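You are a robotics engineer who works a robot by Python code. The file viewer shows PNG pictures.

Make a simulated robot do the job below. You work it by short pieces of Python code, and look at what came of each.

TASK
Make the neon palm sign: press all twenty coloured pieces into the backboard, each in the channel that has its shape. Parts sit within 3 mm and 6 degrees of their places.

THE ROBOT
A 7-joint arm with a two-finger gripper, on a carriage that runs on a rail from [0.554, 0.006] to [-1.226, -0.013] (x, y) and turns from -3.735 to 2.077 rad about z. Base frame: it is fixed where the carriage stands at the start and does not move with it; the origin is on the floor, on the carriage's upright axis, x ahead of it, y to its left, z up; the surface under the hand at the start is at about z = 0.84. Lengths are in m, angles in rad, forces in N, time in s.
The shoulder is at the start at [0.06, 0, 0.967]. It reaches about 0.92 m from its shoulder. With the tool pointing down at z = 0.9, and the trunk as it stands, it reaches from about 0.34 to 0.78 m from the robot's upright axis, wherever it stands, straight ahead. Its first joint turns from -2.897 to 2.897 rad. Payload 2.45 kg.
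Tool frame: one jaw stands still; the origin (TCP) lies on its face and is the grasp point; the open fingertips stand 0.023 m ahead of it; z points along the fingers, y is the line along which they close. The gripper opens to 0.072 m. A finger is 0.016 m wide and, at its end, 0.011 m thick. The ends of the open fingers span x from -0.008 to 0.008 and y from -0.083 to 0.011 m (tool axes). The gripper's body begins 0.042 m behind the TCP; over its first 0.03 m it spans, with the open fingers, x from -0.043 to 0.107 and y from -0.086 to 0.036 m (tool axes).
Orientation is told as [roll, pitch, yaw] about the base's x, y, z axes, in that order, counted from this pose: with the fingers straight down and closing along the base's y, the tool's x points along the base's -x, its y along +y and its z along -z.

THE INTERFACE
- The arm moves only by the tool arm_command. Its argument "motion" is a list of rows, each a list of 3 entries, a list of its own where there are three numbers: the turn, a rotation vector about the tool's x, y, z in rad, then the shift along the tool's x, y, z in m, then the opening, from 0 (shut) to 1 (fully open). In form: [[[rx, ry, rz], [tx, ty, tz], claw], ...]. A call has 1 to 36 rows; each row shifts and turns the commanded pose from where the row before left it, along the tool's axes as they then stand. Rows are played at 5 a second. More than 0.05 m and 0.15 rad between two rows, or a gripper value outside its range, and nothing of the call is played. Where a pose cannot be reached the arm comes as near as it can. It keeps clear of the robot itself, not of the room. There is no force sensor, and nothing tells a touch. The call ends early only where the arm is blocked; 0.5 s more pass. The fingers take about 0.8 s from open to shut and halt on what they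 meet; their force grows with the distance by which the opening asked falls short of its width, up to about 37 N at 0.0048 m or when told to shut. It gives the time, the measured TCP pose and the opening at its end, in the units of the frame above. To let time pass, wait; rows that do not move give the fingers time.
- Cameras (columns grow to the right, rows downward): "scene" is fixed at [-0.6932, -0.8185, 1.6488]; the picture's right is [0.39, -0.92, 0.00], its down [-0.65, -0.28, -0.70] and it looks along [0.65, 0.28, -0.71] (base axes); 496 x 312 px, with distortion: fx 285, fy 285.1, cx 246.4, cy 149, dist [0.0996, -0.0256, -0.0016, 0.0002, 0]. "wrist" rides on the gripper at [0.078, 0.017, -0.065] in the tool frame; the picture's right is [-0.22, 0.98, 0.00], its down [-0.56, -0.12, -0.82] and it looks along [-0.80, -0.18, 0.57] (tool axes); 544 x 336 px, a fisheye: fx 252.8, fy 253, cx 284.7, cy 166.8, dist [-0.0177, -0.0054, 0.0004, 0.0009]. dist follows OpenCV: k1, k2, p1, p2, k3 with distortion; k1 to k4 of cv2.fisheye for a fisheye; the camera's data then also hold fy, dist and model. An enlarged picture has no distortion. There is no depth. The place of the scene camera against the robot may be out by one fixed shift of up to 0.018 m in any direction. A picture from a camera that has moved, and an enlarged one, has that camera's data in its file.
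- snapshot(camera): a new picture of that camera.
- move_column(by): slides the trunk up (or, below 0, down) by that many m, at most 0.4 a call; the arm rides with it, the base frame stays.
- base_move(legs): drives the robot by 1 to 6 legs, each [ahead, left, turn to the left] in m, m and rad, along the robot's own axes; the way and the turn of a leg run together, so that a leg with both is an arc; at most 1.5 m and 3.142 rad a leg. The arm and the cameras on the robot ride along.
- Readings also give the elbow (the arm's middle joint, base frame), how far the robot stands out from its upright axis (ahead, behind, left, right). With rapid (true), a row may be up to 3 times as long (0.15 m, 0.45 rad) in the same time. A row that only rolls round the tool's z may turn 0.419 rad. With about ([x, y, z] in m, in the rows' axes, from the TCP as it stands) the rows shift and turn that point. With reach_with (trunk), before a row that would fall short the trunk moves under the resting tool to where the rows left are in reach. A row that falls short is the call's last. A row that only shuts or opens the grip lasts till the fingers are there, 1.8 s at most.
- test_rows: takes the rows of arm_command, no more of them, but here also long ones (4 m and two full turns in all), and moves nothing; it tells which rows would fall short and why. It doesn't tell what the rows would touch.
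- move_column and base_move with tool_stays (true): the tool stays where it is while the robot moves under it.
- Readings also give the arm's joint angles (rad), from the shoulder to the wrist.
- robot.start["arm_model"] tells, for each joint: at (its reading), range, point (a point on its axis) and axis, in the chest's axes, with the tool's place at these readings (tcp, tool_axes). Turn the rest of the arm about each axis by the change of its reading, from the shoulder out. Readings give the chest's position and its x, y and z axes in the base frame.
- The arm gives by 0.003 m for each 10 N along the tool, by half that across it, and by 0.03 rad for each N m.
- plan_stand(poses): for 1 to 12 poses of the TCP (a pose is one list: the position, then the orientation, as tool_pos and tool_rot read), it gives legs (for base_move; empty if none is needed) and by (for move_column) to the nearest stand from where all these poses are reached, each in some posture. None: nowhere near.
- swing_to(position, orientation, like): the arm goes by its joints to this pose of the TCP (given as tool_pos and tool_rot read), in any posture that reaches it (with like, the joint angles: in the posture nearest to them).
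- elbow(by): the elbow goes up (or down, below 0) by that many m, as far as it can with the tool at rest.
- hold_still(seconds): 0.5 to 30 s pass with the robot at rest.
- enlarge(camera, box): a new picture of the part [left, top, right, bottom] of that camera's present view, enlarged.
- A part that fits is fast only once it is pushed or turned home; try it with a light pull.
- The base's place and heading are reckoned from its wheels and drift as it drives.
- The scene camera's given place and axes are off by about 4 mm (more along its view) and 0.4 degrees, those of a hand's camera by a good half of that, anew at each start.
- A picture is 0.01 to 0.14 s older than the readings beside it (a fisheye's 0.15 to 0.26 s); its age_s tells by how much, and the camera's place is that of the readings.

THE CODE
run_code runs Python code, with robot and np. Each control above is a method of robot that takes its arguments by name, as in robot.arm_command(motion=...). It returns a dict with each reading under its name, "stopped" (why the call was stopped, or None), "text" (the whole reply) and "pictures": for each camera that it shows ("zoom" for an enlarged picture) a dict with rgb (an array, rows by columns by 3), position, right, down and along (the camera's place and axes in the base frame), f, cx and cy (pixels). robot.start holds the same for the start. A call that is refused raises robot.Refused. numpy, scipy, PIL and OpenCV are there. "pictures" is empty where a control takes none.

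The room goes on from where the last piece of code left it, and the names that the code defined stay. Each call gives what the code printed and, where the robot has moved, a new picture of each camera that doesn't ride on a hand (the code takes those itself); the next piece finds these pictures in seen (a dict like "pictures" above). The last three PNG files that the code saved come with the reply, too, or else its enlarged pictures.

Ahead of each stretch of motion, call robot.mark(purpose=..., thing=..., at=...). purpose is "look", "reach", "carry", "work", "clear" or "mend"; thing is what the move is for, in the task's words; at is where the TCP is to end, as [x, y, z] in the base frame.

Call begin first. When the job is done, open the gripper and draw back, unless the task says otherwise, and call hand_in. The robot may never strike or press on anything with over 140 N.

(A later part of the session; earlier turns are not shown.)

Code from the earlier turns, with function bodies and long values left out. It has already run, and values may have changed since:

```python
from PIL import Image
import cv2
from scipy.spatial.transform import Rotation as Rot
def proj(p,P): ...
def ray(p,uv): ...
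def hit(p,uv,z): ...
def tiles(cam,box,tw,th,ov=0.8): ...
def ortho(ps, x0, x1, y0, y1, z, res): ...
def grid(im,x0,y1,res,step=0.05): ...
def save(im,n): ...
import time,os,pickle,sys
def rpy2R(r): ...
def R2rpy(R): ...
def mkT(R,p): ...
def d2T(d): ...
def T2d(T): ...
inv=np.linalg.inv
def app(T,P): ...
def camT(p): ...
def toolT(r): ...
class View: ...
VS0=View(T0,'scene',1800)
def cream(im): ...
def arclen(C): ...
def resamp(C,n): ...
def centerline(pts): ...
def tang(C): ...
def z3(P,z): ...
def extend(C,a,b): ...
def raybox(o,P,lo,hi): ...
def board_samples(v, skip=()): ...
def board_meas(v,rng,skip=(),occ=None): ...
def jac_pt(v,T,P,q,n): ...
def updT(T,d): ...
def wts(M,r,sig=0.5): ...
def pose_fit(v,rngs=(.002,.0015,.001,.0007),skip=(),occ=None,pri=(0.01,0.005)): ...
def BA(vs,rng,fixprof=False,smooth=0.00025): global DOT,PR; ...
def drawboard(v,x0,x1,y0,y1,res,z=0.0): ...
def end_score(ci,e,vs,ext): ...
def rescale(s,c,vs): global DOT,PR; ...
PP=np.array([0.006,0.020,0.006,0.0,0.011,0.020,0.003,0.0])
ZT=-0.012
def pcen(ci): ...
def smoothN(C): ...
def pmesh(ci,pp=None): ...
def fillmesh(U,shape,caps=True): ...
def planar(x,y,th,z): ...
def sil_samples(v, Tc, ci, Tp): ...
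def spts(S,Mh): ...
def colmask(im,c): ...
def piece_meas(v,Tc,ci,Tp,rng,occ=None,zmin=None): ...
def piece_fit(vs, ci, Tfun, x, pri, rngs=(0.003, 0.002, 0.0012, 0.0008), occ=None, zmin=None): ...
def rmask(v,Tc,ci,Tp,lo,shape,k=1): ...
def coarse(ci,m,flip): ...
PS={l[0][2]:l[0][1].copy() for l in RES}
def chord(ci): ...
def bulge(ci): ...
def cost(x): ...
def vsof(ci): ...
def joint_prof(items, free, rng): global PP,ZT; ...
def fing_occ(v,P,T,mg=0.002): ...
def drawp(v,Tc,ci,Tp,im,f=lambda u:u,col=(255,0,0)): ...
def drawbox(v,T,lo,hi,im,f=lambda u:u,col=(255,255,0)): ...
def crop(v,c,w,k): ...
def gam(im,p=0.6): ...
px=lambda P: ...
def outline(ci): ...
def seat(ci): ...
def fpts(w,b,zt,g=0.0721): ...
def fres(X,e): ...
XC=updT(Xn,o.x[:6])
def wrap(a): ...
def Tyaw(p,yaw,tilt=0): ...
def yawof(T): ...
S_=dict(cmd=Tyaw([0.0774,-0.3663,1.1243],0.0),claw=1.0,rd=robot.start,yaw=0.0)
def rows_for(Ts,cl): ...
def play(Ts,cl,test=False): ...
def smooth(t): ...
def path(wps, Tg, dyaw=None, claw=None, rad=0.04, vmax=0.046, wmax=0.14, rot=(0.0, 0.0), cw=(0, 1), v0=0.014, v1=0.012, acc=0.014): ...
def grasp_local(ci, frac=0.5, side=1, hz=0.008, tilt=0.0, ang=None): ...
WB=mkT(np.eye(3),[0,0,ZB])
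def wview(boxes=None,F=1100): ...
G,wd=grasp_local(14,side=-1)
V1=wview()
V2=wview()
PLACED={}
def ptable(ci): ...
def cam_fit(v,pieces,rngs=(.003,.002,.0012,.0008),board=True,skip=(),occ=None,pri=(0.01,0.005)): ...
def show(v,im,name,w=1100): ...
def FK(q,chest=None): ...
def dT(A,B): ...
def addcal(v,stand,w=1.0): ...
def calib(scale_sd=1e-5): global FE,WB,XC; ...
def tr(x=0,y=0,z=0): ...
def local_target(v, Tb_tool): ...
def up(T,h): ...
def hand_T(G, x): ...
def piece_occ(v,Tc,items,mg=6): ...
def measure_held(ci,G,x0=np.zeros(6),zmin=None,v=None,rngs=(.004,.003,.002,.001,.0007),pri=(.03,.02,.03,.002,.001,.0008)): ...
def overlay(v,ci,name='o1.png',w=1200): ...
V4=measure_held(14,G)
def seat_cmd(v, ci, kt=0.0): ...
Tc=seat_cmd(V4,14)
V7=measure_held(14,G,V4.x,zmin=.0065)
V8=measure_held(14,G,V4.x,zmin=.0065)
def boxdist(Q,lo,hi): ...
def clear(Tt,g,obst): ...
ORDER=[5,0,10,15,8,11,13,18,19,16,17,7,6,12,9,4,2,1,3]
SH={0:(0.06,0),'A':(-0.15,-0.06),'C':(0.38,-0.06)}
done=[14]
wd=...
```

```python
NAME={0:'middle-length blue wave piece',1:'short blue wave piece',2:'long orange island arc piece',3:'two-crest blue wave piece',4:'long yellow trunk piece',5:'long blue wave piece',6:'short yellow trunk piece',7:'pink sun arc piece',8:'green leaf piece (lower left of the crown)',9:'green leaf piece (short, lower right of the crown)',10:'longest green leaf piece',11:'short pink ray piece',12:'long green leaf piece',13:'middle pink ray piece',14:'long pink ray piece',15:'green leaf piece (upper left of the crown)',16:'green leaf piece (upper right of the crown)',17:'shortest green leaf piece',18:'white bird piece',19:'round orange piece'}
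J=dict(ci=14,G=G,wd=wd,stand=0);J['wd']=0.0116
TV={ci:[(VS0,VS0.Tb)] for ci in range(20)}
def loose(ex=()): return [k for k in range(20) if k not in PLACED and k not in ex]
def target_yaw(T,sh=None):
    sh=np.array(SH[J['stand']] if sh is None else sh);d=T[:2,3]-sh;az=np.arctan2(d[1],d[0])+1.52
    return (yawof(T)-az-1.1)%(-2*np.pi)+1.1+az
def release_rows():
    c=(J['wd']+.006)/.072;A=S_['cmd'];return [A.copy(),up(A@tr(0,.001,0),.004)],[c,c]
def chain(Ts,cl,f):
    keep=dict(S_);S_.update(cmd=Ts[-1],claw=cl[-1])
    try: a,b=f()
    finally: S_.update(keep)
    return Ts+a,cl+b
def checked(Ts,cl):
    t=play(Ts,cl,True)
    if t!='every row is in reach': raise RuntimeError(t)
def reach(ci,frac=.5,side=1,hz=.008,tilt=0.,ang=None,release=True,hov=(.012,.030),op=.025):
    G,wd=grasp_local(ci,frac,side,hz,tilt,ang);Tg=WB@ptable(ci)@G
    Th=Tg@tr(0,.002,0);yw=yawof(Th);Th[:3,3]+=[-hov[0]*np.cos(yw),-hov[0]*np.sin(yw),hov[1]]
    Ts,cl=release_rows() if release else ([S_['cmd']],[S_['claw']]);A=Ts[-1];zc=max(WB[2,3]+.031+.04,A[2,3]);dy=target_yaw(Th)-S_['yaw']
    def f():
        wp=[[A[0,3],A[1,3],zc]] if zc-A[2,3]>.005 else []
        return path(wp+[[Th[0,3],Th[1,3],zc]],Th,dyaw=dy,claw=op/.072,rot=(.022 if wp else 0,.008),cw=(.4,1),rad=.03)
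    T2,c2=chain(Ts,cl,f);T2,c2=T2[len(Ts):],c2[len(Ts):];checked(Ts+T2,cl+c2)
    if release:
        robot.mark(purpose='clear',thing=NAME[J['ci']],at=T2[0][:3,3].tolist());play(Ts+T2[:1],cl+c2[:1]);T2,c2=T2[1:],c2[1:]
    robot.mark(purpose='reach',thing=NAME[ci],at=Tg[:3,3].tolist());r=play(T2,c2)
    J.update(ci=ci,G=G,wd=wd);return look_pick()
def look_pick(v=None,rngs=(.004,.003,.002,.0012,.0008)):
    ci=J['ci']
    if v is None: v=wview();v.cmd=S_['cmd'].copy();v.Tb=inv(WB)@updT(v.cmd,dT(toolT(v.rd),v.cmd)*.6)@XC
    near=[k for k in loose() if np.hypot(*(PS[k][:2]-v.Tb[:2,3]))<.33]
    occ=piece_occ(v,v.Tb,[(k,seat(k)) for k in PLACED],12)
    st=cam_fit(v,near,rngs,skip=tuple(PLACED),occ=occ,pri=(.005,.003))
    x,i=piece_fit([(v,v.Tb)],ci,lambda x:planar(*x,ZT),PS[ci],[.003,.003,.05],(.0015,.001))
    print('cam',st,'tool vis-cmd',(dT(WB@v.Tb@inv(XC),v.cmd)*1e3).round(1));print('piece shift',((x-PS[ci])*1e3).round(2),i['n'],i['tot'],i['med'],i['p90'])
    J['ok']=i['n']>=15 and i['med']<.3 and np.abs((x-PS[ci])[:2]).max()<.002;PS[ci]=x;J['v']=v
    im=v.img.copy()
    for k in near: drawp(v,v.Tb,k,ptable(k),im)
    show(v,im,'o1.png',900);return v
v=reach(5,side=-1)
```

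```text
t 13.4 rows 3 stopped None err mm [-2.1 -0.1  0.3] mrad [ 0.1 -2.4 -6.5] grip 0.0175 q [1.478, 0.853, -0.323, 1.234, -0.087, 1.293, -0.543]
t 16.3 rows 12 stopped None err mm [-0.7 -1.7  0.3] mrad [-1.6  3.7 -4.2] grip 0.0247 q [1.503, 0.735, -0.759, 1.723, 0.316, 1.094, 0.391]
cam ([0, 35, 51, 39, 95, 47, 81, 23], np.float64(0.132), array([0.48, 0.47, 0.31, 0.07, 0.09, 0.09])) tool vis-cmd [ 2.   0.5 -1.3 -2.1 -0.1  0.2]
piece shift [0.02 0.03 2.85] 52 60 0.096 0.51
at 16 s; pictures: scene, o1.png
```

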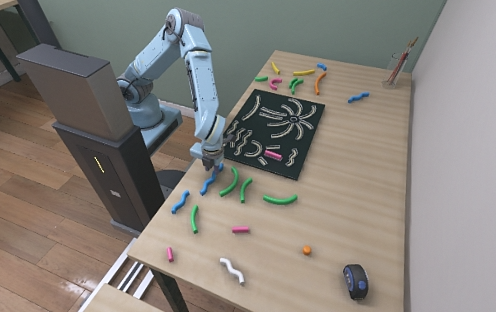

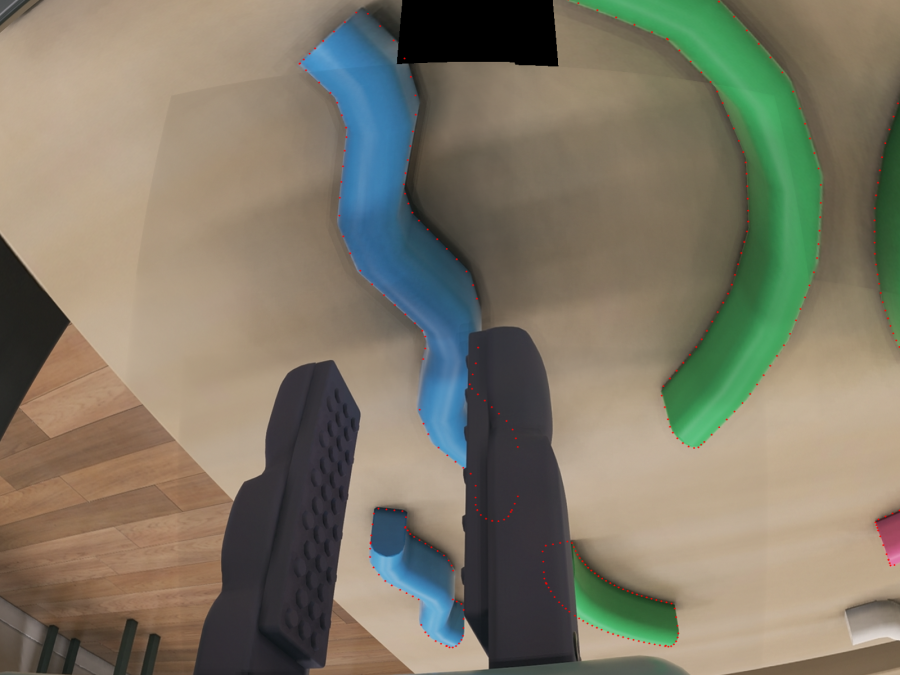

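```python
def grasp():
    ci,G,v=J['ci'],J['G'],J['v'];assert J['ok'];addcal(v,J['stand'],.7)
    Tg,e=local_target(v,ptable(ci)@G)
    Ts,cl=path([up(Tg@tr(0,.002,0),.016)[:3,3]],Tg@tr(0,.002,0),rad=0.012,v1=0.006)
    Ts+=[Tg@tr(0,.0003,0)]*2;cl+=[cl[-1],0.0]
    robot.mark(purpose='reach',thing=NAME[ci],at=Tg[:3,3].tolist());r=play(Ts,cl)
    assert J['wd']-.004<r['grip_width']<J['wd']+.0015,'grip'
def carry(hov=0.011,hc=.042):
    ci,G=J['ci'],J['G'];Tp=WB@seat(ci)@G;zc=Tp[2,3]+hc;A=S_['cmd']
    wp=[[A[0,3],A[1,3],zc]] if zc-A[2,3]>.005 else []
    Ts,cl=path(wp+[[Tp[0,3],Tp[1,3],zc]],up(Tp,hov),dyaw=target_yaw(Tp)-S_['yaw'],rot=(.04 if wp else 0,.025),rad=.028,v1=.008);checked(Ts,cl)
    robot.mark(purpose='carry',thing=NAME[ci],at=Tp[:3,3].tolist());r=play(Ts,cl)
    J['vh']=measure_held(ci,G);overlay(J['vh'],ci,w=1000)
grasp();carry()
```

```text
t 17.9 rows 4 stopped None err mm [-0.7 -0.4  0.4] mrad [ 0.3  2.2 -7.4] grip 0.0135 q [1.543, 0.782, -0.726, 1.738, 0.379, 1.026, 0.36]
t 20.0 rows 8 stopped None err mm [ 0.8 -0.4  1.6] mrad [-1.8 -3.5 -1.6] grip 0.0129 q [1.101, 0.717, -0.773, 1.791, 0.347, 1.051, 0.693]
in hand [-21.6   8.3  -2.5   0.3   0.1  -2. ] sd [6.2 4.  2.3 0.1 0.2 0.2] 56 0.067 | board ([475], np.float64(0.054), array([0.13, 0.2 , 0.14, 0.03, 0.03, 0.02]))
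piece vs seat (mrad, mm) [-19.9  -9.2  -4.3   0.1  -2.7  12.6] tool vis-cmd [ 1.6 -0.7 -6.7 -0.4 -2.4 -0.3]
at 20 s; pictures: scene, o1.png
```

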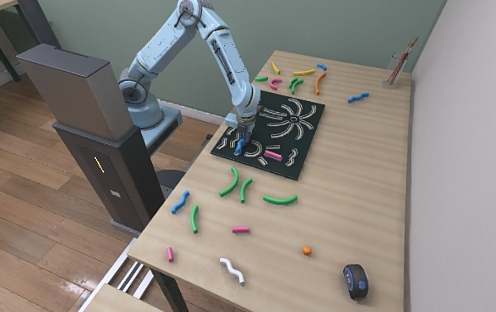

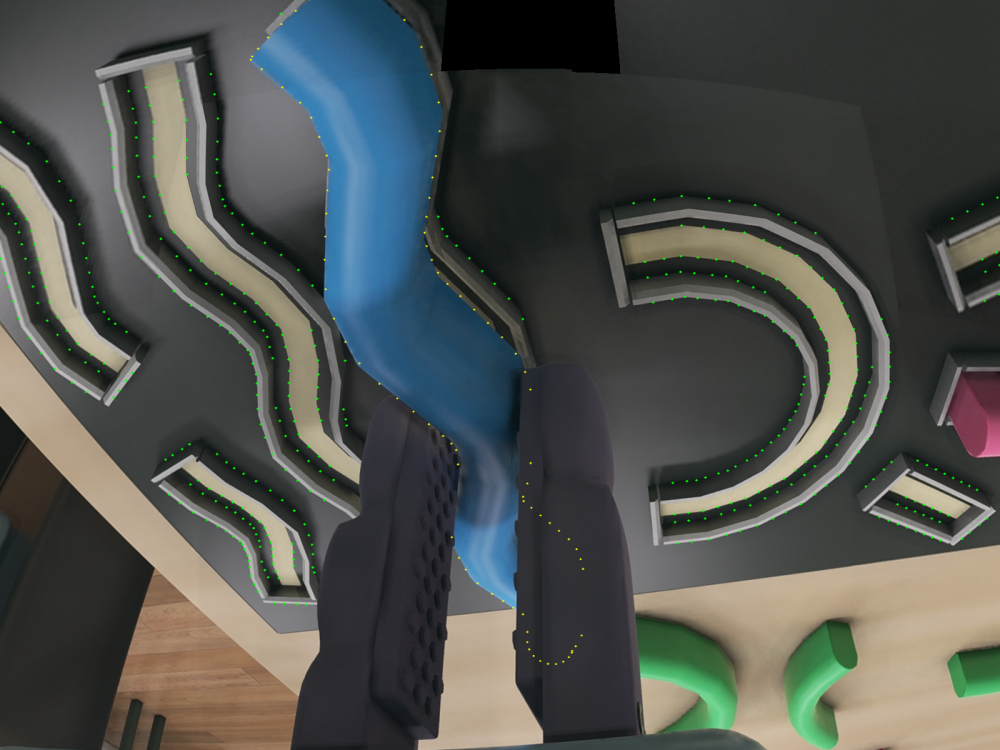

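```python
def seat_cmd(v,ci,kp=0.6):
    d=dT(v.Tp,seat(ci));Tt=v.Tb@inv(XC);ey=Tt[:3,1]
    Rc=Rot.from_rotvec(-(np.array([0,0,d[2]])+kp*(d[:3]@ey)*ey)).as_matrix()
    Tn=mkT(Rc@Tt[:3,:3],seat(ci)[:3,3]+Rc@(Tt[:3,3]-v.Tp[:3,3]))
    return local_target(v,Tn)[0]
def press(depth=.008,pull=.0028,kp=.6):
    ci,G,v=J['ci'],J['G'],J['vh'];addcal(v,J['stand'])
    d=dT(v.Tp,seat(ci));assert np.abs(d[3:5]).max()<.007 and abs(d[2])<.07 and d[5]>.007,d
    Tc=J['Tc']=seat_cmd(v,ci,kp)
    robot.mark(purpose='work',thing=NAME[ci],at=Tc[:3,3].tolist())
    hs=[min(d[5],.0095),.0065,.0035,0,-depth*.55,-depth,-depth,-.002,pull]
    r=play([up(Tc,h) for h in hs],[0]*len(hs));return verify()
def verify():
    ci,G,v=J['ci'],J['G'],J['vh']
    w=wview();w.cmd=S_['cmd'].copy();w.Tb=seat(ci)@inv(hand_T(G,v.x))@XC
    w=J['vp']=measure_held(ci,G,v.x,zmin=.0065,v=w);overlay(w,ci,'o2.png',800)
    e0=dT(WB@v.Tb@inv(XC),v.cmd)[5];e1=dT(WB@w.Tb@inv(XC),w.cmd)[5];d=dT(w.Tp,seat(ci))
    ok=abs(d[5])<.0012 and e1-e0<-.0014 and np.abs(d[3:5]).max()<.0015
    print('held back by mm',round((e0-e1)*1e3,2),'LATCHED' if ok else 'CHECK')
    if ok: PLACED[ci]=True
    return ok
press()
```

```text
t 21.9 rows 9 stopped None err mm [-0.5 -0.2 -0.8] mrad [ 0.2 -3.9 -4.9] grip 0.0129 q [1.103, 0.728, -0.764, 1.812, 0.374, 1.014, 0.686]
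in hand [20.6  3.4 -6.7  0.3  0.2 -1.8] sd [17.2  5.7  3.2  0.1  0.2  0.2] 35 0.058 | board ([436], np.float64(0.056), array([0.15, 0.2 , 0.16, 0.02, 0.03, 0.02]))
piece vs seat (mrad, mm) [20.5 -0.5  4.7  0.   0.4  0.9] tool vis-cmd [-0.1 -2.8 -6.2 -0.3 -2.4 -2.2]
held back by mm 1.91 LATCHED
at 22 s; pictures: scene, o2.png
```

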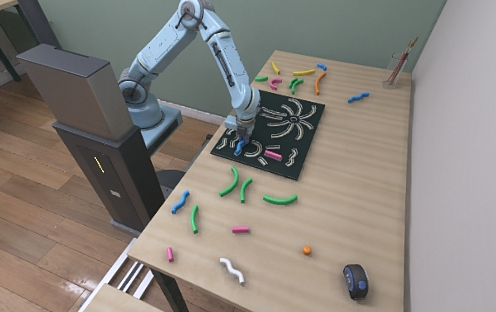

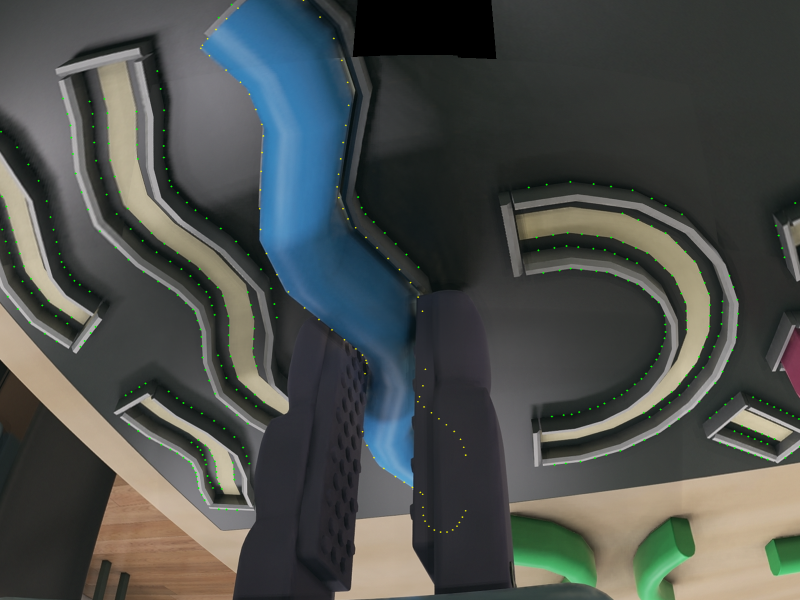

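```python
def sview(P,half=0.09):
    # scene view around board-frame points P
    u=proj(robot.start['pictures']['scene'],app(VS0.Tn@inv(VS0.Tb),np.asarray(P,float)));lo=u.min(0)-6;hi=u.max(0)+6
    nx=max(1,int(np.ceil((hi[0]-lo[0]-82)/64))+1);ny=max(1,int(np.ceil((hi[1]-lo[1]-52)/38))+1);c=(lo+hi)/2;tl=[]
    for i in range(nx):
        for j in range(ny):
            x=int(c[0]+(i-(nx-1)/2)*64-41);y=int(c[1]+(j-(ny-1)/2)*38-26);tl.append(robot.enlarge(camera='scene',box=[x,y,x+82,y+52])['pictures']['zoom'])
    v=View(tl,'scene',1800);v.Tb=VS0.Tb.copy();return v
sv=sview(np.r_[app(seat(5),outline(5)),app(seat(14),outline(14))])
for ci,vs in ((14,[(sv,sv.Tb),(J['vp'],J['vp'].Tb)]),(5,[(sv,sv.Tb),(J['vp'],J['vp'].Tb)]),(5,[(sv,sv.Tb)]),(14,[(sv,sv.Tb)])):
    x,i=piece_fit(vs,ci,lambda x:seat(ci)@d2T(x),np.zeros(6),[.01,.02,.02,.001,.001,.003] if len(vs)>1 else [.003,.01,.01,.0003,.0003,.003],(.0015,.001),zmin=.0065)
    print(ci,len(vs),(x*1e3).round(2),(i['sd']*1e3).round(2),i['n'],i['med'])
# cross-section from close views of pieces on the table
items=[(ci,[(VS0,VS0.Tb),(V1,V1.Tb),(V2,V2.Tb),(J['v'],J['v'].Tb)][:4 if ci in(5,10,0,8) else 3]) for ci in (14,5,10,0,8)]
keep=(PP.copy(),ZT,{k:x.copy() for k,x in PS.items()})
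for _ in range(2): joint_prof(items,[0,1,2,3],.0008)
PPn,ZTn=PP.copy(),ZT;PP,ZT,PS=keep
im=sv.img.copy();save(cv2.resize(im,None,fx=1.6,fy=1.6,interpolation=cv2.INTER_CUBIC),'o1.png')
```

```text
14 2 [-1.96 -9.65  8.71  0.11  0.15  0.82] [ 2.42 15.94  2.29  0.22  0.06  0.04] 57 0.072
5 2 [ 6.2   1.65  2.21 -0.01  0.43  0.64] [8.75 4.41 1.96 0.13 0.15 0.16] 62 0.098
5 1 [-0.5   2.71  6.62 -0.2   0.47  0.84] [2.98 5.59 3.49 0.28 0.21 0.41] 28 0.146
14 1 [-0.86 -1.08  0.49 -0.08  0.28  0.77] [2.87 9.83 4.25 0.28 0.12 0.34] 33 0.034
-13.69 [ 5.87 19.48  5.66 -0.15 10.89 18.46  4.02  0.  ] 0.58 [0.03 0.02 0.05 0.14 0.03]
-13.69 [ 5.87 19.47  5.64 -0.15 10.89 18.46  4.02  0.  ] 0.57 [0.03 0.02 0.05 0.13 0.03]
at 22 s; pictures: o1.png
```

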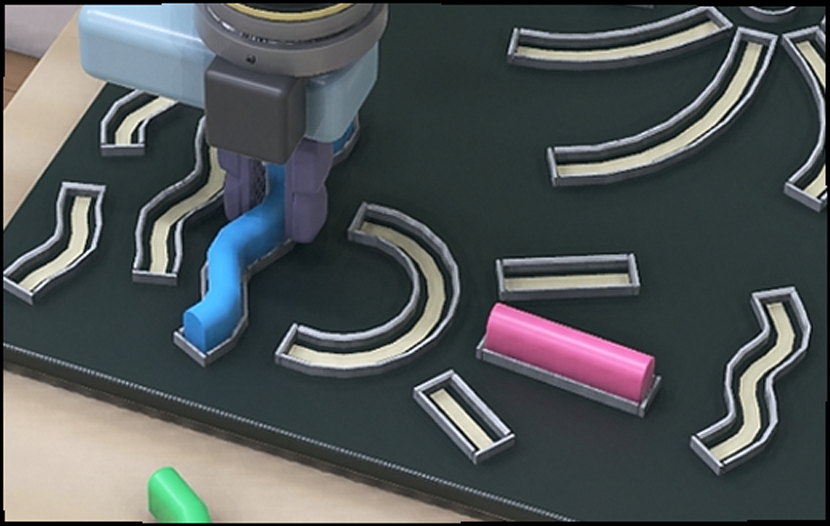

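```python
PP=PPn.copy();ZT=ZTn
for ci in loose():
    vs=vsof(ci)+([(V1,V1.Tb)] if ci in(0,10,8,15,16) else [])
    PS[ci],i=piece_fit(vs,ci,lambda x:planar(*x,ZT),PS[ci],[.01,.01,.3],(.001,))
def seat(ci): return planar(*pcen(ci),0,0.0007)
calib()
def fetch(ci,hz=.0092,**k):
    reach(ci,hz=hz,**k);save(np.array(Image.open('o1.png')),'o0.png');grasp();carry()
fetch(0,side=-1)
```

```text
mount [ 2.9 -0.6 -0.3 -2.2 -0.5 -1.2] sd [0.9 0.9 1.8 0.3 0.2 0.4] scale -0.0 0.0 rms [0.69 0.37 1.12 0.93 1.24 1.31]
t 23.4 rows 3 stopped None err mm [-1.3  0.9 -0.6] mrad [ 0.2 -2.9 -2.9] grip 0.0199 q [1.091, 0.691, -0.791, 1.794, 0.318, 1.07, 0.691]
t 25.7 rows 9 stopped None err mm [0.3 1.7 0.2] mrad [-2.  -2.1 -1.5] grip 0.0247 q [1.785, 0.771, -0.726, 1.621, 0.281, 1.152, 0.127]
cam ([38, 66, 19, 39, 36, 0, 9], np.float64(0.077), array([0.61, 0.56, 0.45, 0.1 , 0.11, 0.13])) tool vis-cmd [ 0.3 -5.1  1.2 -1.4  0.5  0.1]
piece shift [-0.04  0.03 -1.34] 41 46 0.104 0.354
t 27.4 rows 5 stopped None err mm [0.4 1.6 0.6] mrad [-4.5  0.9 -5. ] grip 0.0131 q [1.817, 0.824, -0.705, 1.625, 0.342, 1.084, 0.117]
t 30.3 rows 12 stopped None err mm [-0.8  1.3  0.4] mrad [ 2.   1.9 -2.4] grip 0.0127 q [0.89, 0.578, -0.798, 2.053, 0.368, 0.885, 0.829]
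in hand [ 0.6 12.7  1.9  0.2  0.3 -1.4] sd [8.2 6.3 4.3 0.2 0.2 0.3] 35 0.058 | board ([350], np.float64(0.052), array([0.23, 0.27, 0.21, 0.04, 0.04, 0.06]))
piece vs seat (mrad, mm) [  4.6 -10.   -4.6   0.7   0.1  12. ] tool vis-cmd [ 3.8  2.6 -2.7  0.4  0.2 -0.4]
at 30 s; pictures: scene, o0.png, o1.png
```

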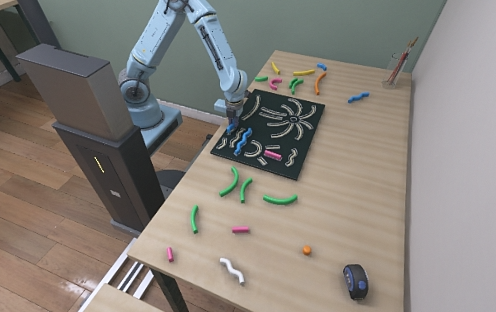

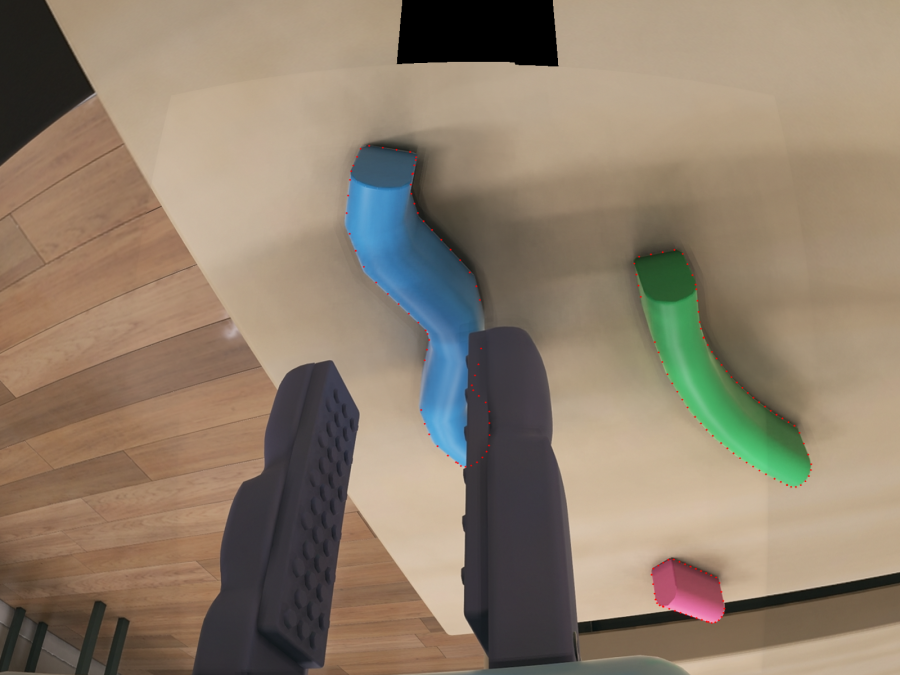

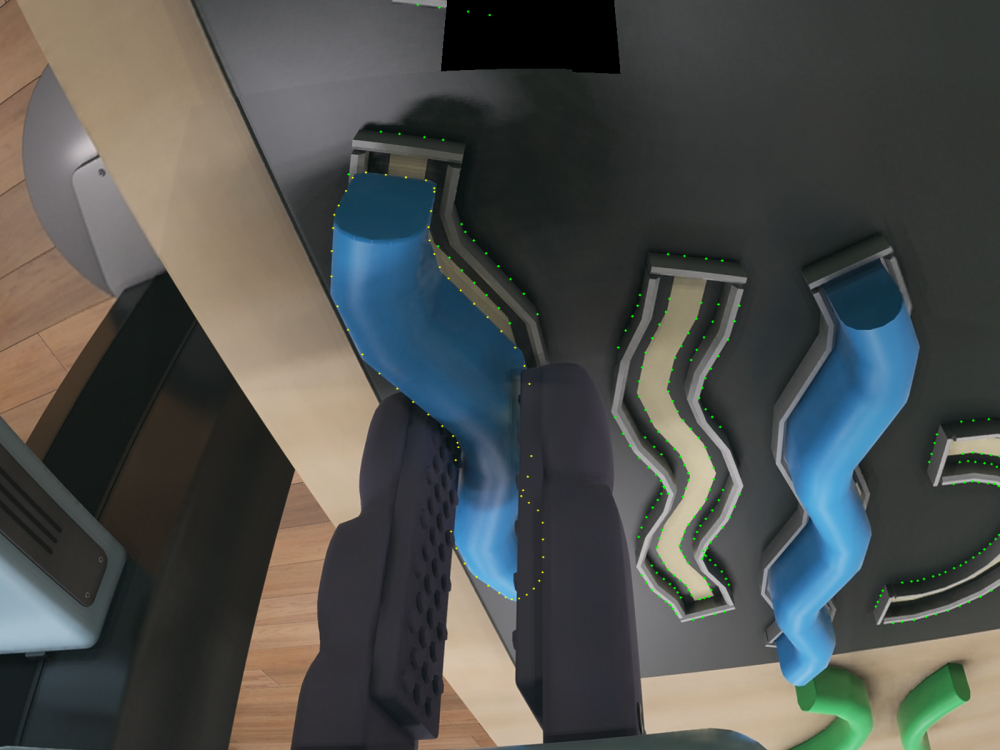

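```python
X0=np.array([0,.005,0,.0002,0,-.0013])
def carry(hov=0.010,hc=.042):
    ci,G=J['ci'],J['G'];Tp=WB@seat(ci)@G;zc=Tp[2,3]+hc;A=S_['cmd']
    wp=[[A[0,3],A[1,3],zc]] if zc-A[2,3]>.005 else []
    Ts,cl=path(wp+[[Tp[0,3],Tp[1,3],zc]],up(Tp,hov),dyaw=target_yaw(Tp)-S_['yaw'],rot=(.04 if wp else 0,.025),rad=.028,v1=.008);checked(Ts,cl)
    robot.mark(purpose='carry',thing=NAME[ci],at=Tp[:3,3].tolist());r=play(Ts,cl)
    J['vh']=measure_held(ci,G,X0);overlay(J['vh'],ci,w=900)
def fetch(ci,hz=.0092,**k):
    reach(ci,hz=hz,**k);os.replace('o1.png','o0.png');grasp();carry()
if press(): fetch(10,side=-1)
```

```text
t 32.4 rows 9 stopped None err mm [ 0.6  1.3 -1.3] mrad [ 1.1 -0.2 -1.1] grip 0.0127 q [0.901, 0.597, -0.782, 2.061, 0.398, 0.855, 0.815]
in hand [20.1 12.5  1.1  0.2  0.3 -1.4] sd [19.4 11.   8.5  0.5  0.3  0.6] 17 0.05 | board ([325], np.float64(0.053), array([0.24, 0.27, 0.23, 0.04, 0.04, 0.06]))
piece vs seat (mrad, mm) [23.7 -6.   2.7  0.3  0.3  0.2] tool vis-cmd [ 3.5  0.  -0.8  0.6  0.3 -3.1]
held back by mm 2.72 LATCHED
t 33.7 rows 3 stopped None err mm [ 0.8 -0.6 -1.5] mrad [ 3.1 -0.2 -1.1] grip 0.0199 q [0.878, 0.564, -0.819, 2.032, 0.33, 0.922, 0.836]
t 35.8 rows 8 stopped None err mm [ 1.2 -1.  -1.5] mrad [ 0.1 -2.2  1.4] grip 0.0247 q [1.522, 0.857, -0.705, 1.433, 0.244, 1.26, 0.424]
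cam ([0, 36, 87, 47, 73, 71], np.float64(0.112), array([0.47, 0.53, 0.36, 0.07, 0.1 , 0.12])) tool vis-cmd [-0.2 -0.3 -0.4 -0.5 -0.5 -0.7]
piece shift [ 0.06 -0.01  2.22] 86 89 0.04 0.143
t 37.4 rows 4 stopped None err mm [ 0.8  0.5 -0.2] mrad [-2.1 -2.5 -3.2] grip 0.0109 q [1.552, 0.897, -0.686, 1.449, 0.293, 1.196, 0.407]
t 40.8 rows 15 stopped None err mm [-0.2  0.5  1.6] mrad [-3.8 -3.5 -1.5] grip 0.0109 q [0.967, 1.136, -0.593, 0.74, 0.052, 1.639, 0.771]
in hand [-11.   -0.2 -11.4   0.6   0.6  -0.2] sd [8.  1.8 4.9 0.1 0.1 0.2] 53 0.024 | board ([410], np.float64(0.07), array([0.2 , 0.17, 0.18, 0.04, 0.06, 0.03]))
piece vs seat (mrad, mm) [-11.1  -4.3  13.7   2.3  -1.7  12.6] tool vis-cmd [-1.4  1.   2.3  1.6 -1.2  2.5]
at 41 s; pictures: scene, o2.png, o0.png, o1.png
```

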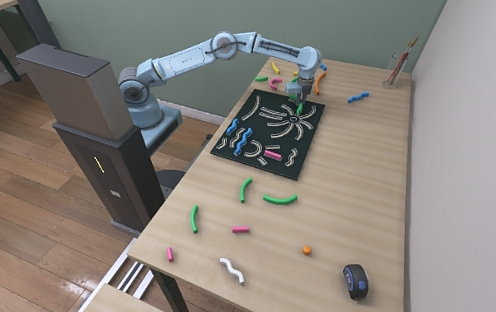

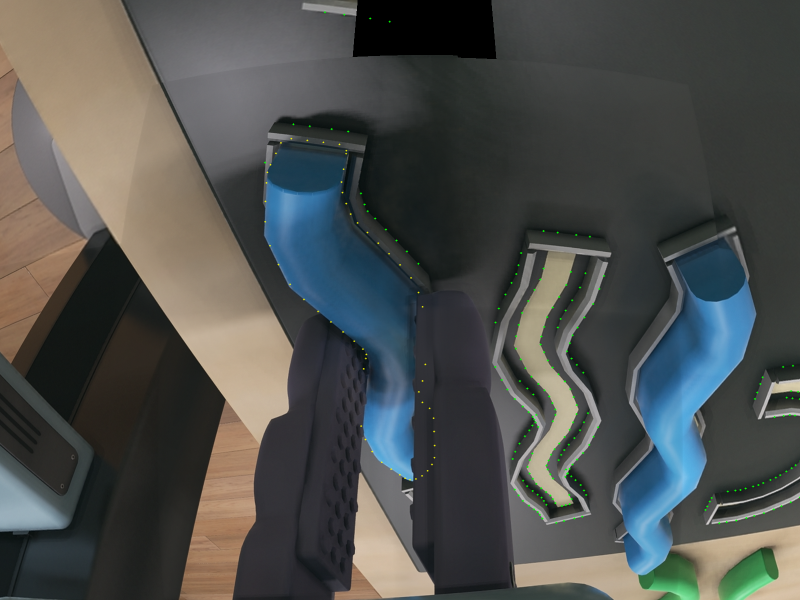

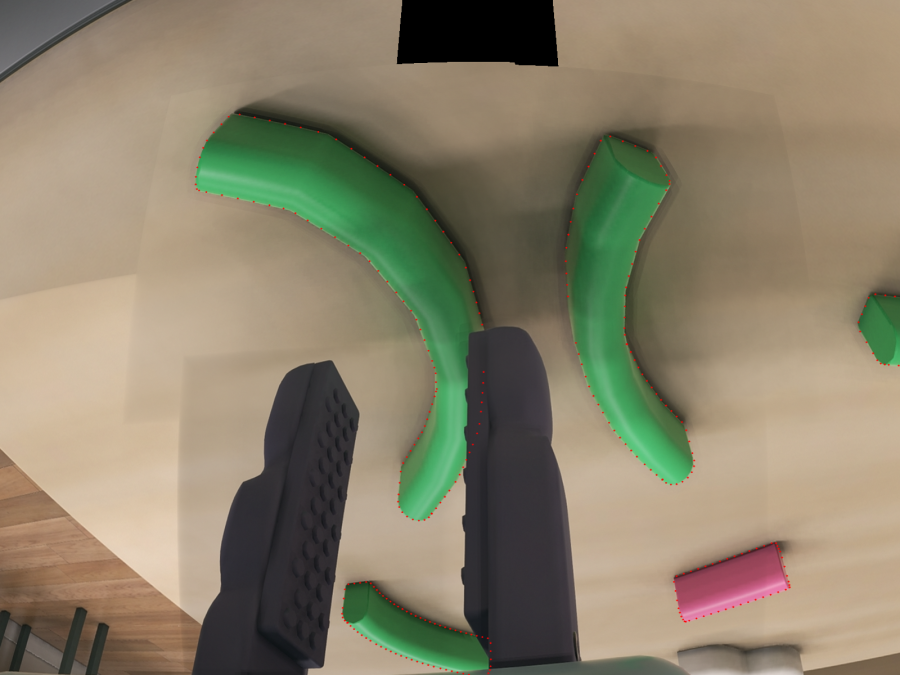

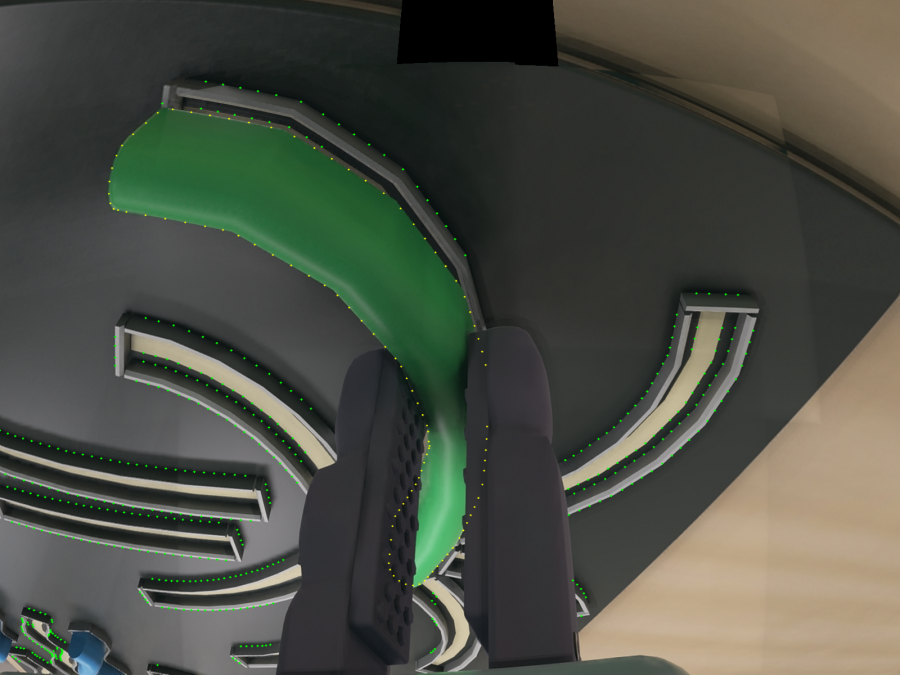

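```python
if press(): fetch(8,side=-1)
```

```text
t 42.8 rows 9 stopped None err mm [-1.6 -1.4  1.6] mrad [-5.7 -2.1  1.2] grip 0.0109 q [0.96, 1.134, -0.592, 0.777, 0.072, 1.597, 0.791]
in hand [ 8.4 -1.3 -4.6  0.6  0.5 -0.5] sd [17.6  5.8  8.   0.1  0.3  0.4] 32 0.032 | board ([336], np.float64(0.059), array([0.19, 0.19, 0.22, 0.04, 0.06, 0.03]))
piece vs seat (mrad, mm) [ 2.2  4.2 -6.4 -0.   0.2  0. ] tool vis-cmd [-5.  -0.2  2.7  1.6 -1.1 -0.7]
held back by mm 3.18 LATCHED
t 44.1 rows 3 stopped None err mm [-0.7 -0.   0.9] mrad [0.8 2.6 1.2] grip 0.0177 q [0.976, 1.127, -0.597, 0.714, 0.026, 1.689, 0.766]
t 48.1 rows 17 stopped None err mm [-0.8  0.9 -1. ] mrad [ 1.6 -2.7  3.5] grip 0.0246 q [1.948, 0.874, -0.539, 1.304, 0.103, 1.285, -0.304]
cam ([42, 23, 48, 16, 12], np.float64(0.116), array([0.94, 0.74, 0.54, 0.14, 0.14, 0.18])) tool vis-cmd [ 1.7 -3.7  1.5 -4.2  0.2 -2.5]
piece shift [-0.13 -0.02 -2.74] 44 44 0.112 0.564
t 49.6 rows 4 stopped None err mm [-0.4  0.8 -0.3] mrad [ 0.9  1.5 -2.3] grip 0.0111 q [1.957, 0.922, -0.531, 1.292, 0.14, 1.234, -0.288]
t 53.2 rows 16 stopped None err mm [-0.4 -1.1  1.3] mrad [-1.3  0.1 -2.1] grip 0.0111 q [1.267, 0.782, -0.136, 1.389, -0.194, 1.143, -0.806]
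in hand [ -4.7  22.3 -12.6  -0.5   1.   -0.5] sd [7.1 8.2 2.8 0.1 0.1 0.4] 33 0.043 | board ([672], np.float64(0.058), array([0.16, 0.1 , 0.12, 0.02, 0.03, 0.02]))
piece vs seat (mrad, mm) [16.4  8.2  9.7  2.2 -2.3 13.4] tool vis-cmd [-4.3 -1.5 -2.9  1.2 -2.7  2.9]
at 53 s; pictures: scene, o2.png, o0.png, o1.png
```

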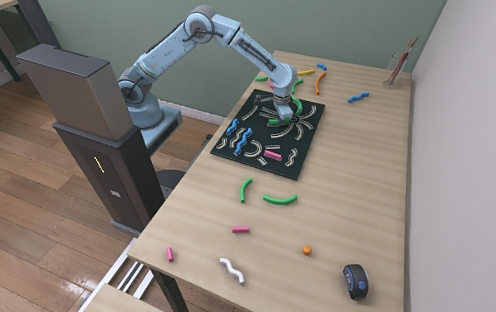

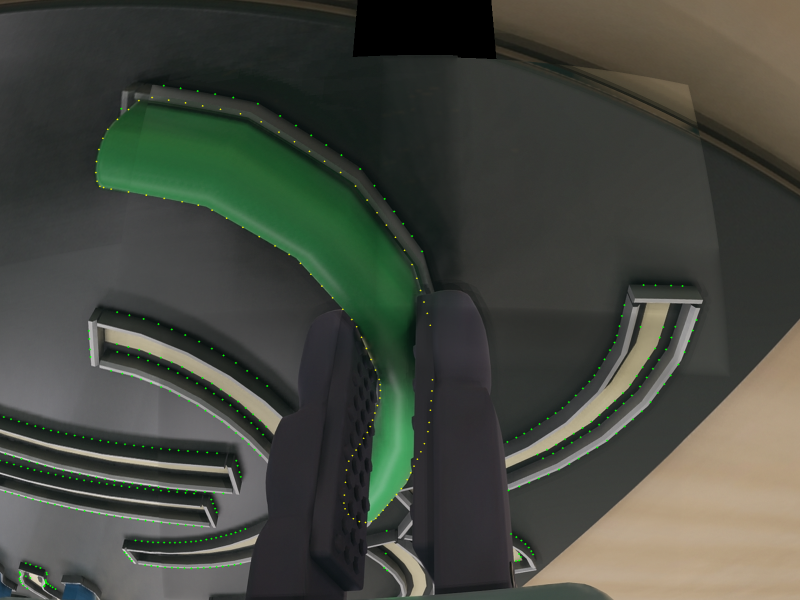

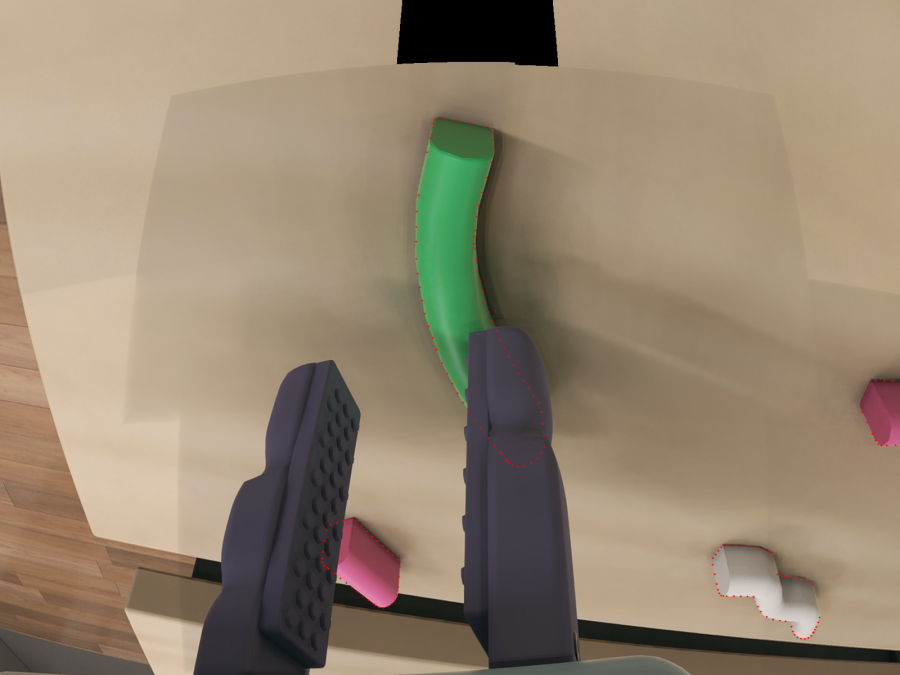

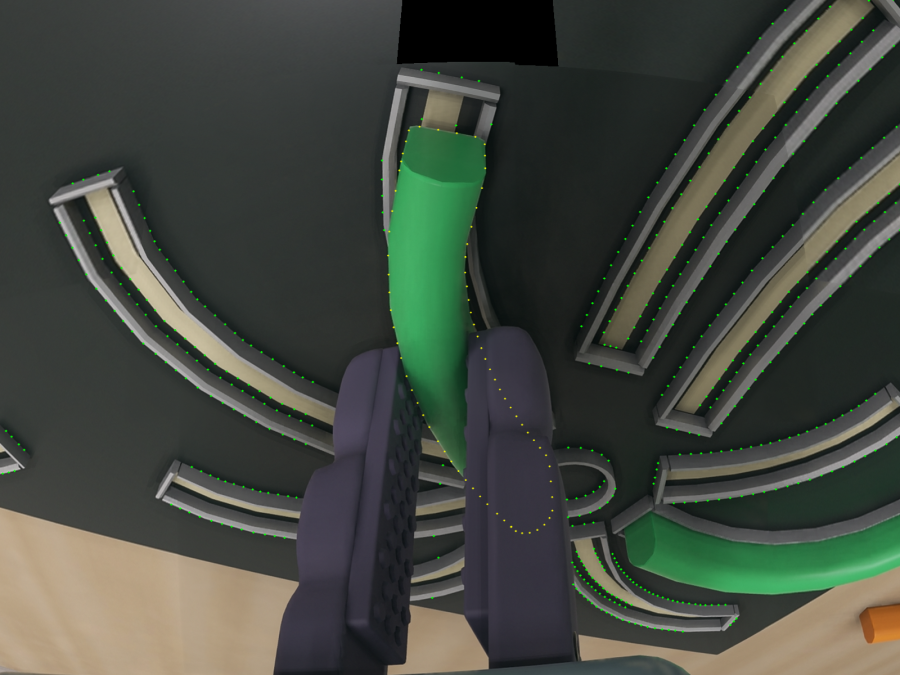

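```python
if press(): fetch(15,side=-1)
```

```text
t 55.2 rows 9 stopped None err mm [ 0.9 -1.5  2.4] mrad [-3.9  3.2 -3.5] grip 0.0111 q [1.267, 0.78, -0.138, 1.424, -0.175, 1.091, -0.787]
in hand [  2.9  27.  -12.3   0.3   1.1  -1. ] sd [16.1  9.8  4.9  0.4  0.2  0.4] 24 0.043 | board ([599], np.float64(0.063), array([0.17, 0.12, 0.14, 0.03, 0.03, 0.02]))
piece vs seat (mrad, mm) [ 5.2 15.9 -0.  -0.5  1.4  2.1] tool vis-cmd [-6.1  3.9 -2.5  1.4 -1.9  1.7]
held back by mm 1.22 CHECK
at 55 s; pictures: scene, o2.png
```

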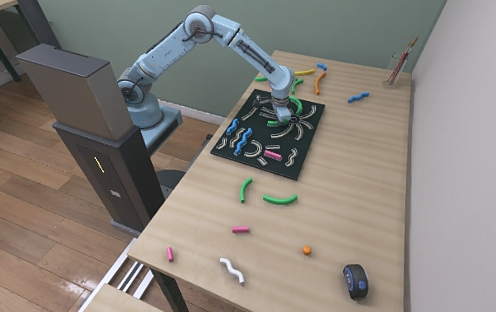

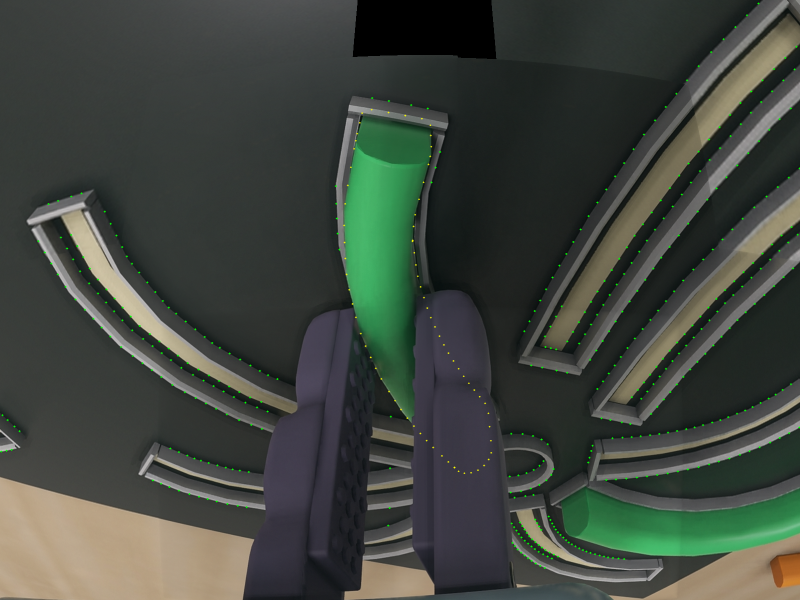

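```python
ci=8;w=J['vp'];sv=sview(app(seat(8),outline(8)))
for vs in ([(sv,sv.Tb),(w,w.Tb)],):
    x,i=piece_fit(vs,ci,lambda x:w.Tp@d2T(x),np.zeros(6),[.03,.03,.03,.002,.002,.003],(.002,.0015,.001),zmin=.0065)
    print((dT(w.Tp@d2T(x),seat(8))*1e3).round(2),(i['sd']*1e3).round(2),i['n'],i['med'],i['p90'])
save(cv2.resize(sv.img,None,fx=2.2,fy=2.2,interpolation=cv2.INTER_CUBIC),'o1.png')
# residuals of the piece on the table, both ways round
vv=[(VS0,VS0.Tb),(V1,V1.Tb),(J['v'],J['v'].Tb)]
x,i=piece_fit(vv,ci,lambda x:planar(*x,ZT),PS[ci],[.01,.01,.3],(.001,));print(x,i['med'],i['p90'])
for (v,Tc),M in zip(vv,i['Ms']):
    P=spts(M['S'],pmesh(ci));r=((v.proj(app(planar(*x,ZT),P),Tc)-M['q'])*M['n']).sum(1)/M['sc']*1e3
    print(' '.join('%d/%d:%.1f'%(s//pmesh(ci).shape[1],s%pmesh(ci).shape[1],a) for s,a in zip(M['S'][:,0],r)))
v=J['v'];im=v.img.copy();drawp(v,v.Tb,8,planar(*x,ZT),im);u=v.proj(app(planar(*x,ZT),np.zeros((1,3))),v.Tb)[0].astype(int)
save(cv2.resize(im[u[1]-350:u[1]+400,u[0]-250:u[0]+300],None,fx=1.5,fy=1.5),'o2.png')
u=w.proj(app(w.Tp,np.zeros((1,3))),w.Tb)[0].astype(int);save(gam(cv2.resize(w.img[u[1]-560:u[1]+350,u[0]-300:u[0]+400],None,fx=1.3,fy=1.3),.7),'o3.png')
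```

```text
[ 1.57 -1.06 -7.32 -0.33  0.51  0.52] [ 8.51 11.94  1.99  0.18  0.14  0.09] 53 0.107 0.577
[-0.33437921 -0.48956951 -1.6670823 ] 0.117 0.387
0/24:0.0 0/2:0.1 1/24:-0.2 1/2:0.3 2/24:-0.3 2/2:0.8 3/24:-0.2 3/2:0.5 4/24:-0.3 4/2:0.5 5/24:-0.3 5/2:0.4 6/24:-0.3 6/2:0.3 7/28:-0.5 7/6:0.2 8/28:-0.3 8/6:0.2 9/28:-0.1 9/6:0.2 10/28:0.1 10/6:0.2 11/28:0.1 11/7:0.1 12/28:0.3 12/7:0.1 13/28:0.7 13/7:0.2 14/28:0.7 14/7:0.2 15/28:0.7 15/7:0.2 16/28:1.1 16/7:0.2 17/28:1.1 17/7:0.2 18/28:0.8 18/7:0.2 19/28:0.5 19/8:0.0 20/28:0.1 20/8:0.1 21/28:-0.0 21/8:0.1 22/28:-0.0 22/8:0.1 23/28:0.0 23/8:0.0 24/28:0.0 24/8:0.1 25/28:0.1 25/8:0.1 26/28:-0.0 26/8:0.1 0/0:-0.2 0/1:-0.0 0/3:0.0 0/4:-0.1 0/5:-0.1 0/6:0.1 0/22:-0.3 0/24:-0.3 0/25:-0.4 0/26:-0.3 0/28:-0.2 0/29:-0.2 27/6:-0.3 27/8:0.2 27/10:0.2 27/12:0.0 27/14:-0.1 27/16:-0.1 27/18:-0.1 27/20:-0.0 27/22:0.0 27/24:-0.1 27/25:-0.1 27/26:-0.2
0/8:-0.1 1/8:-0.1 2/8:-0.1 3/8:-0.1 4/8:-0.1 5/28:0.9 5/8:-0.1 6/28:0.9 6/8:-0.1 7/28:0.4 7/8:-0.1 8/28:0.1 8/7:-0.0 9/7:-0.0 10/7:-0.1 11/7:-0.2 12/2:-0.1 13/2:-0.2 14/24:-0.3 14/2:-0.2 15/23:-0.1 15/2:0.1 16/23:-0.1 16/2:-0.3 17/23:-0.1 17/2:-0.2 18/22:-0.1 18/2:-0.2 19/22:-0.1 19/2:-0.2 20/22:-0.1 20/2:-0.1 21/21:-0.1 21/2:-0.1 22/21:-0.0 22/2:-0.2 23/21:0.1 23/2:0.0 24/21:0.1 24/2:0.0 25/21:0.1 25/2:0.1 26/21:0.1 26/2:0.2 0/6:-0.4 0/8:-0.0 0/10:-0.1 0/12:0.1 0/14:0.2 0/16:0.3 0/18:0.3 0/20:0.4 0/22:0.3 0/24:0.2 0/25:0.2 27/0:0.0 27/1:0.0 27/20:0.1 27/22:0.2 27/24:0.1 27/25:0.1 27/26:0.1 27/28:-0.0 27/29:-0.1
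9/8:0.0 10/8:0.1 11/28:-0.0 11/8:-0.1 12/28:0.8 12/7:0.0 13/28:0.8 13/7:0.0 14/7:-0.0 15/28:0.9 15/7:-0.1 16/28:0.8 16/7:0.0 17/28:0.3 17/7:0.0 18/28:-0.3 18/7:0.0 19/7:-0.0 20/24:0.0 20/6:0.1 21/24:-0.2 21/6:0.0 22/24:-0.2 22/6:-0.1 23/23:-0.1 23/6:-0.2 24/23:-0.2 24/2:-0.1 25/23:-0.2 25/2:0.1 26/23:-0.2 26/2:-0.0 27/0:0.1 27/1:0.1 27/3:-0.1 27/4:-0.1 27/5:-0.1 27/24:-0.2 27/25:-0.2 27/26:-0.2 27/28:0.0 27/29:0.1
at 55 s; pictures: o1.png, o2.png, o3.png
```

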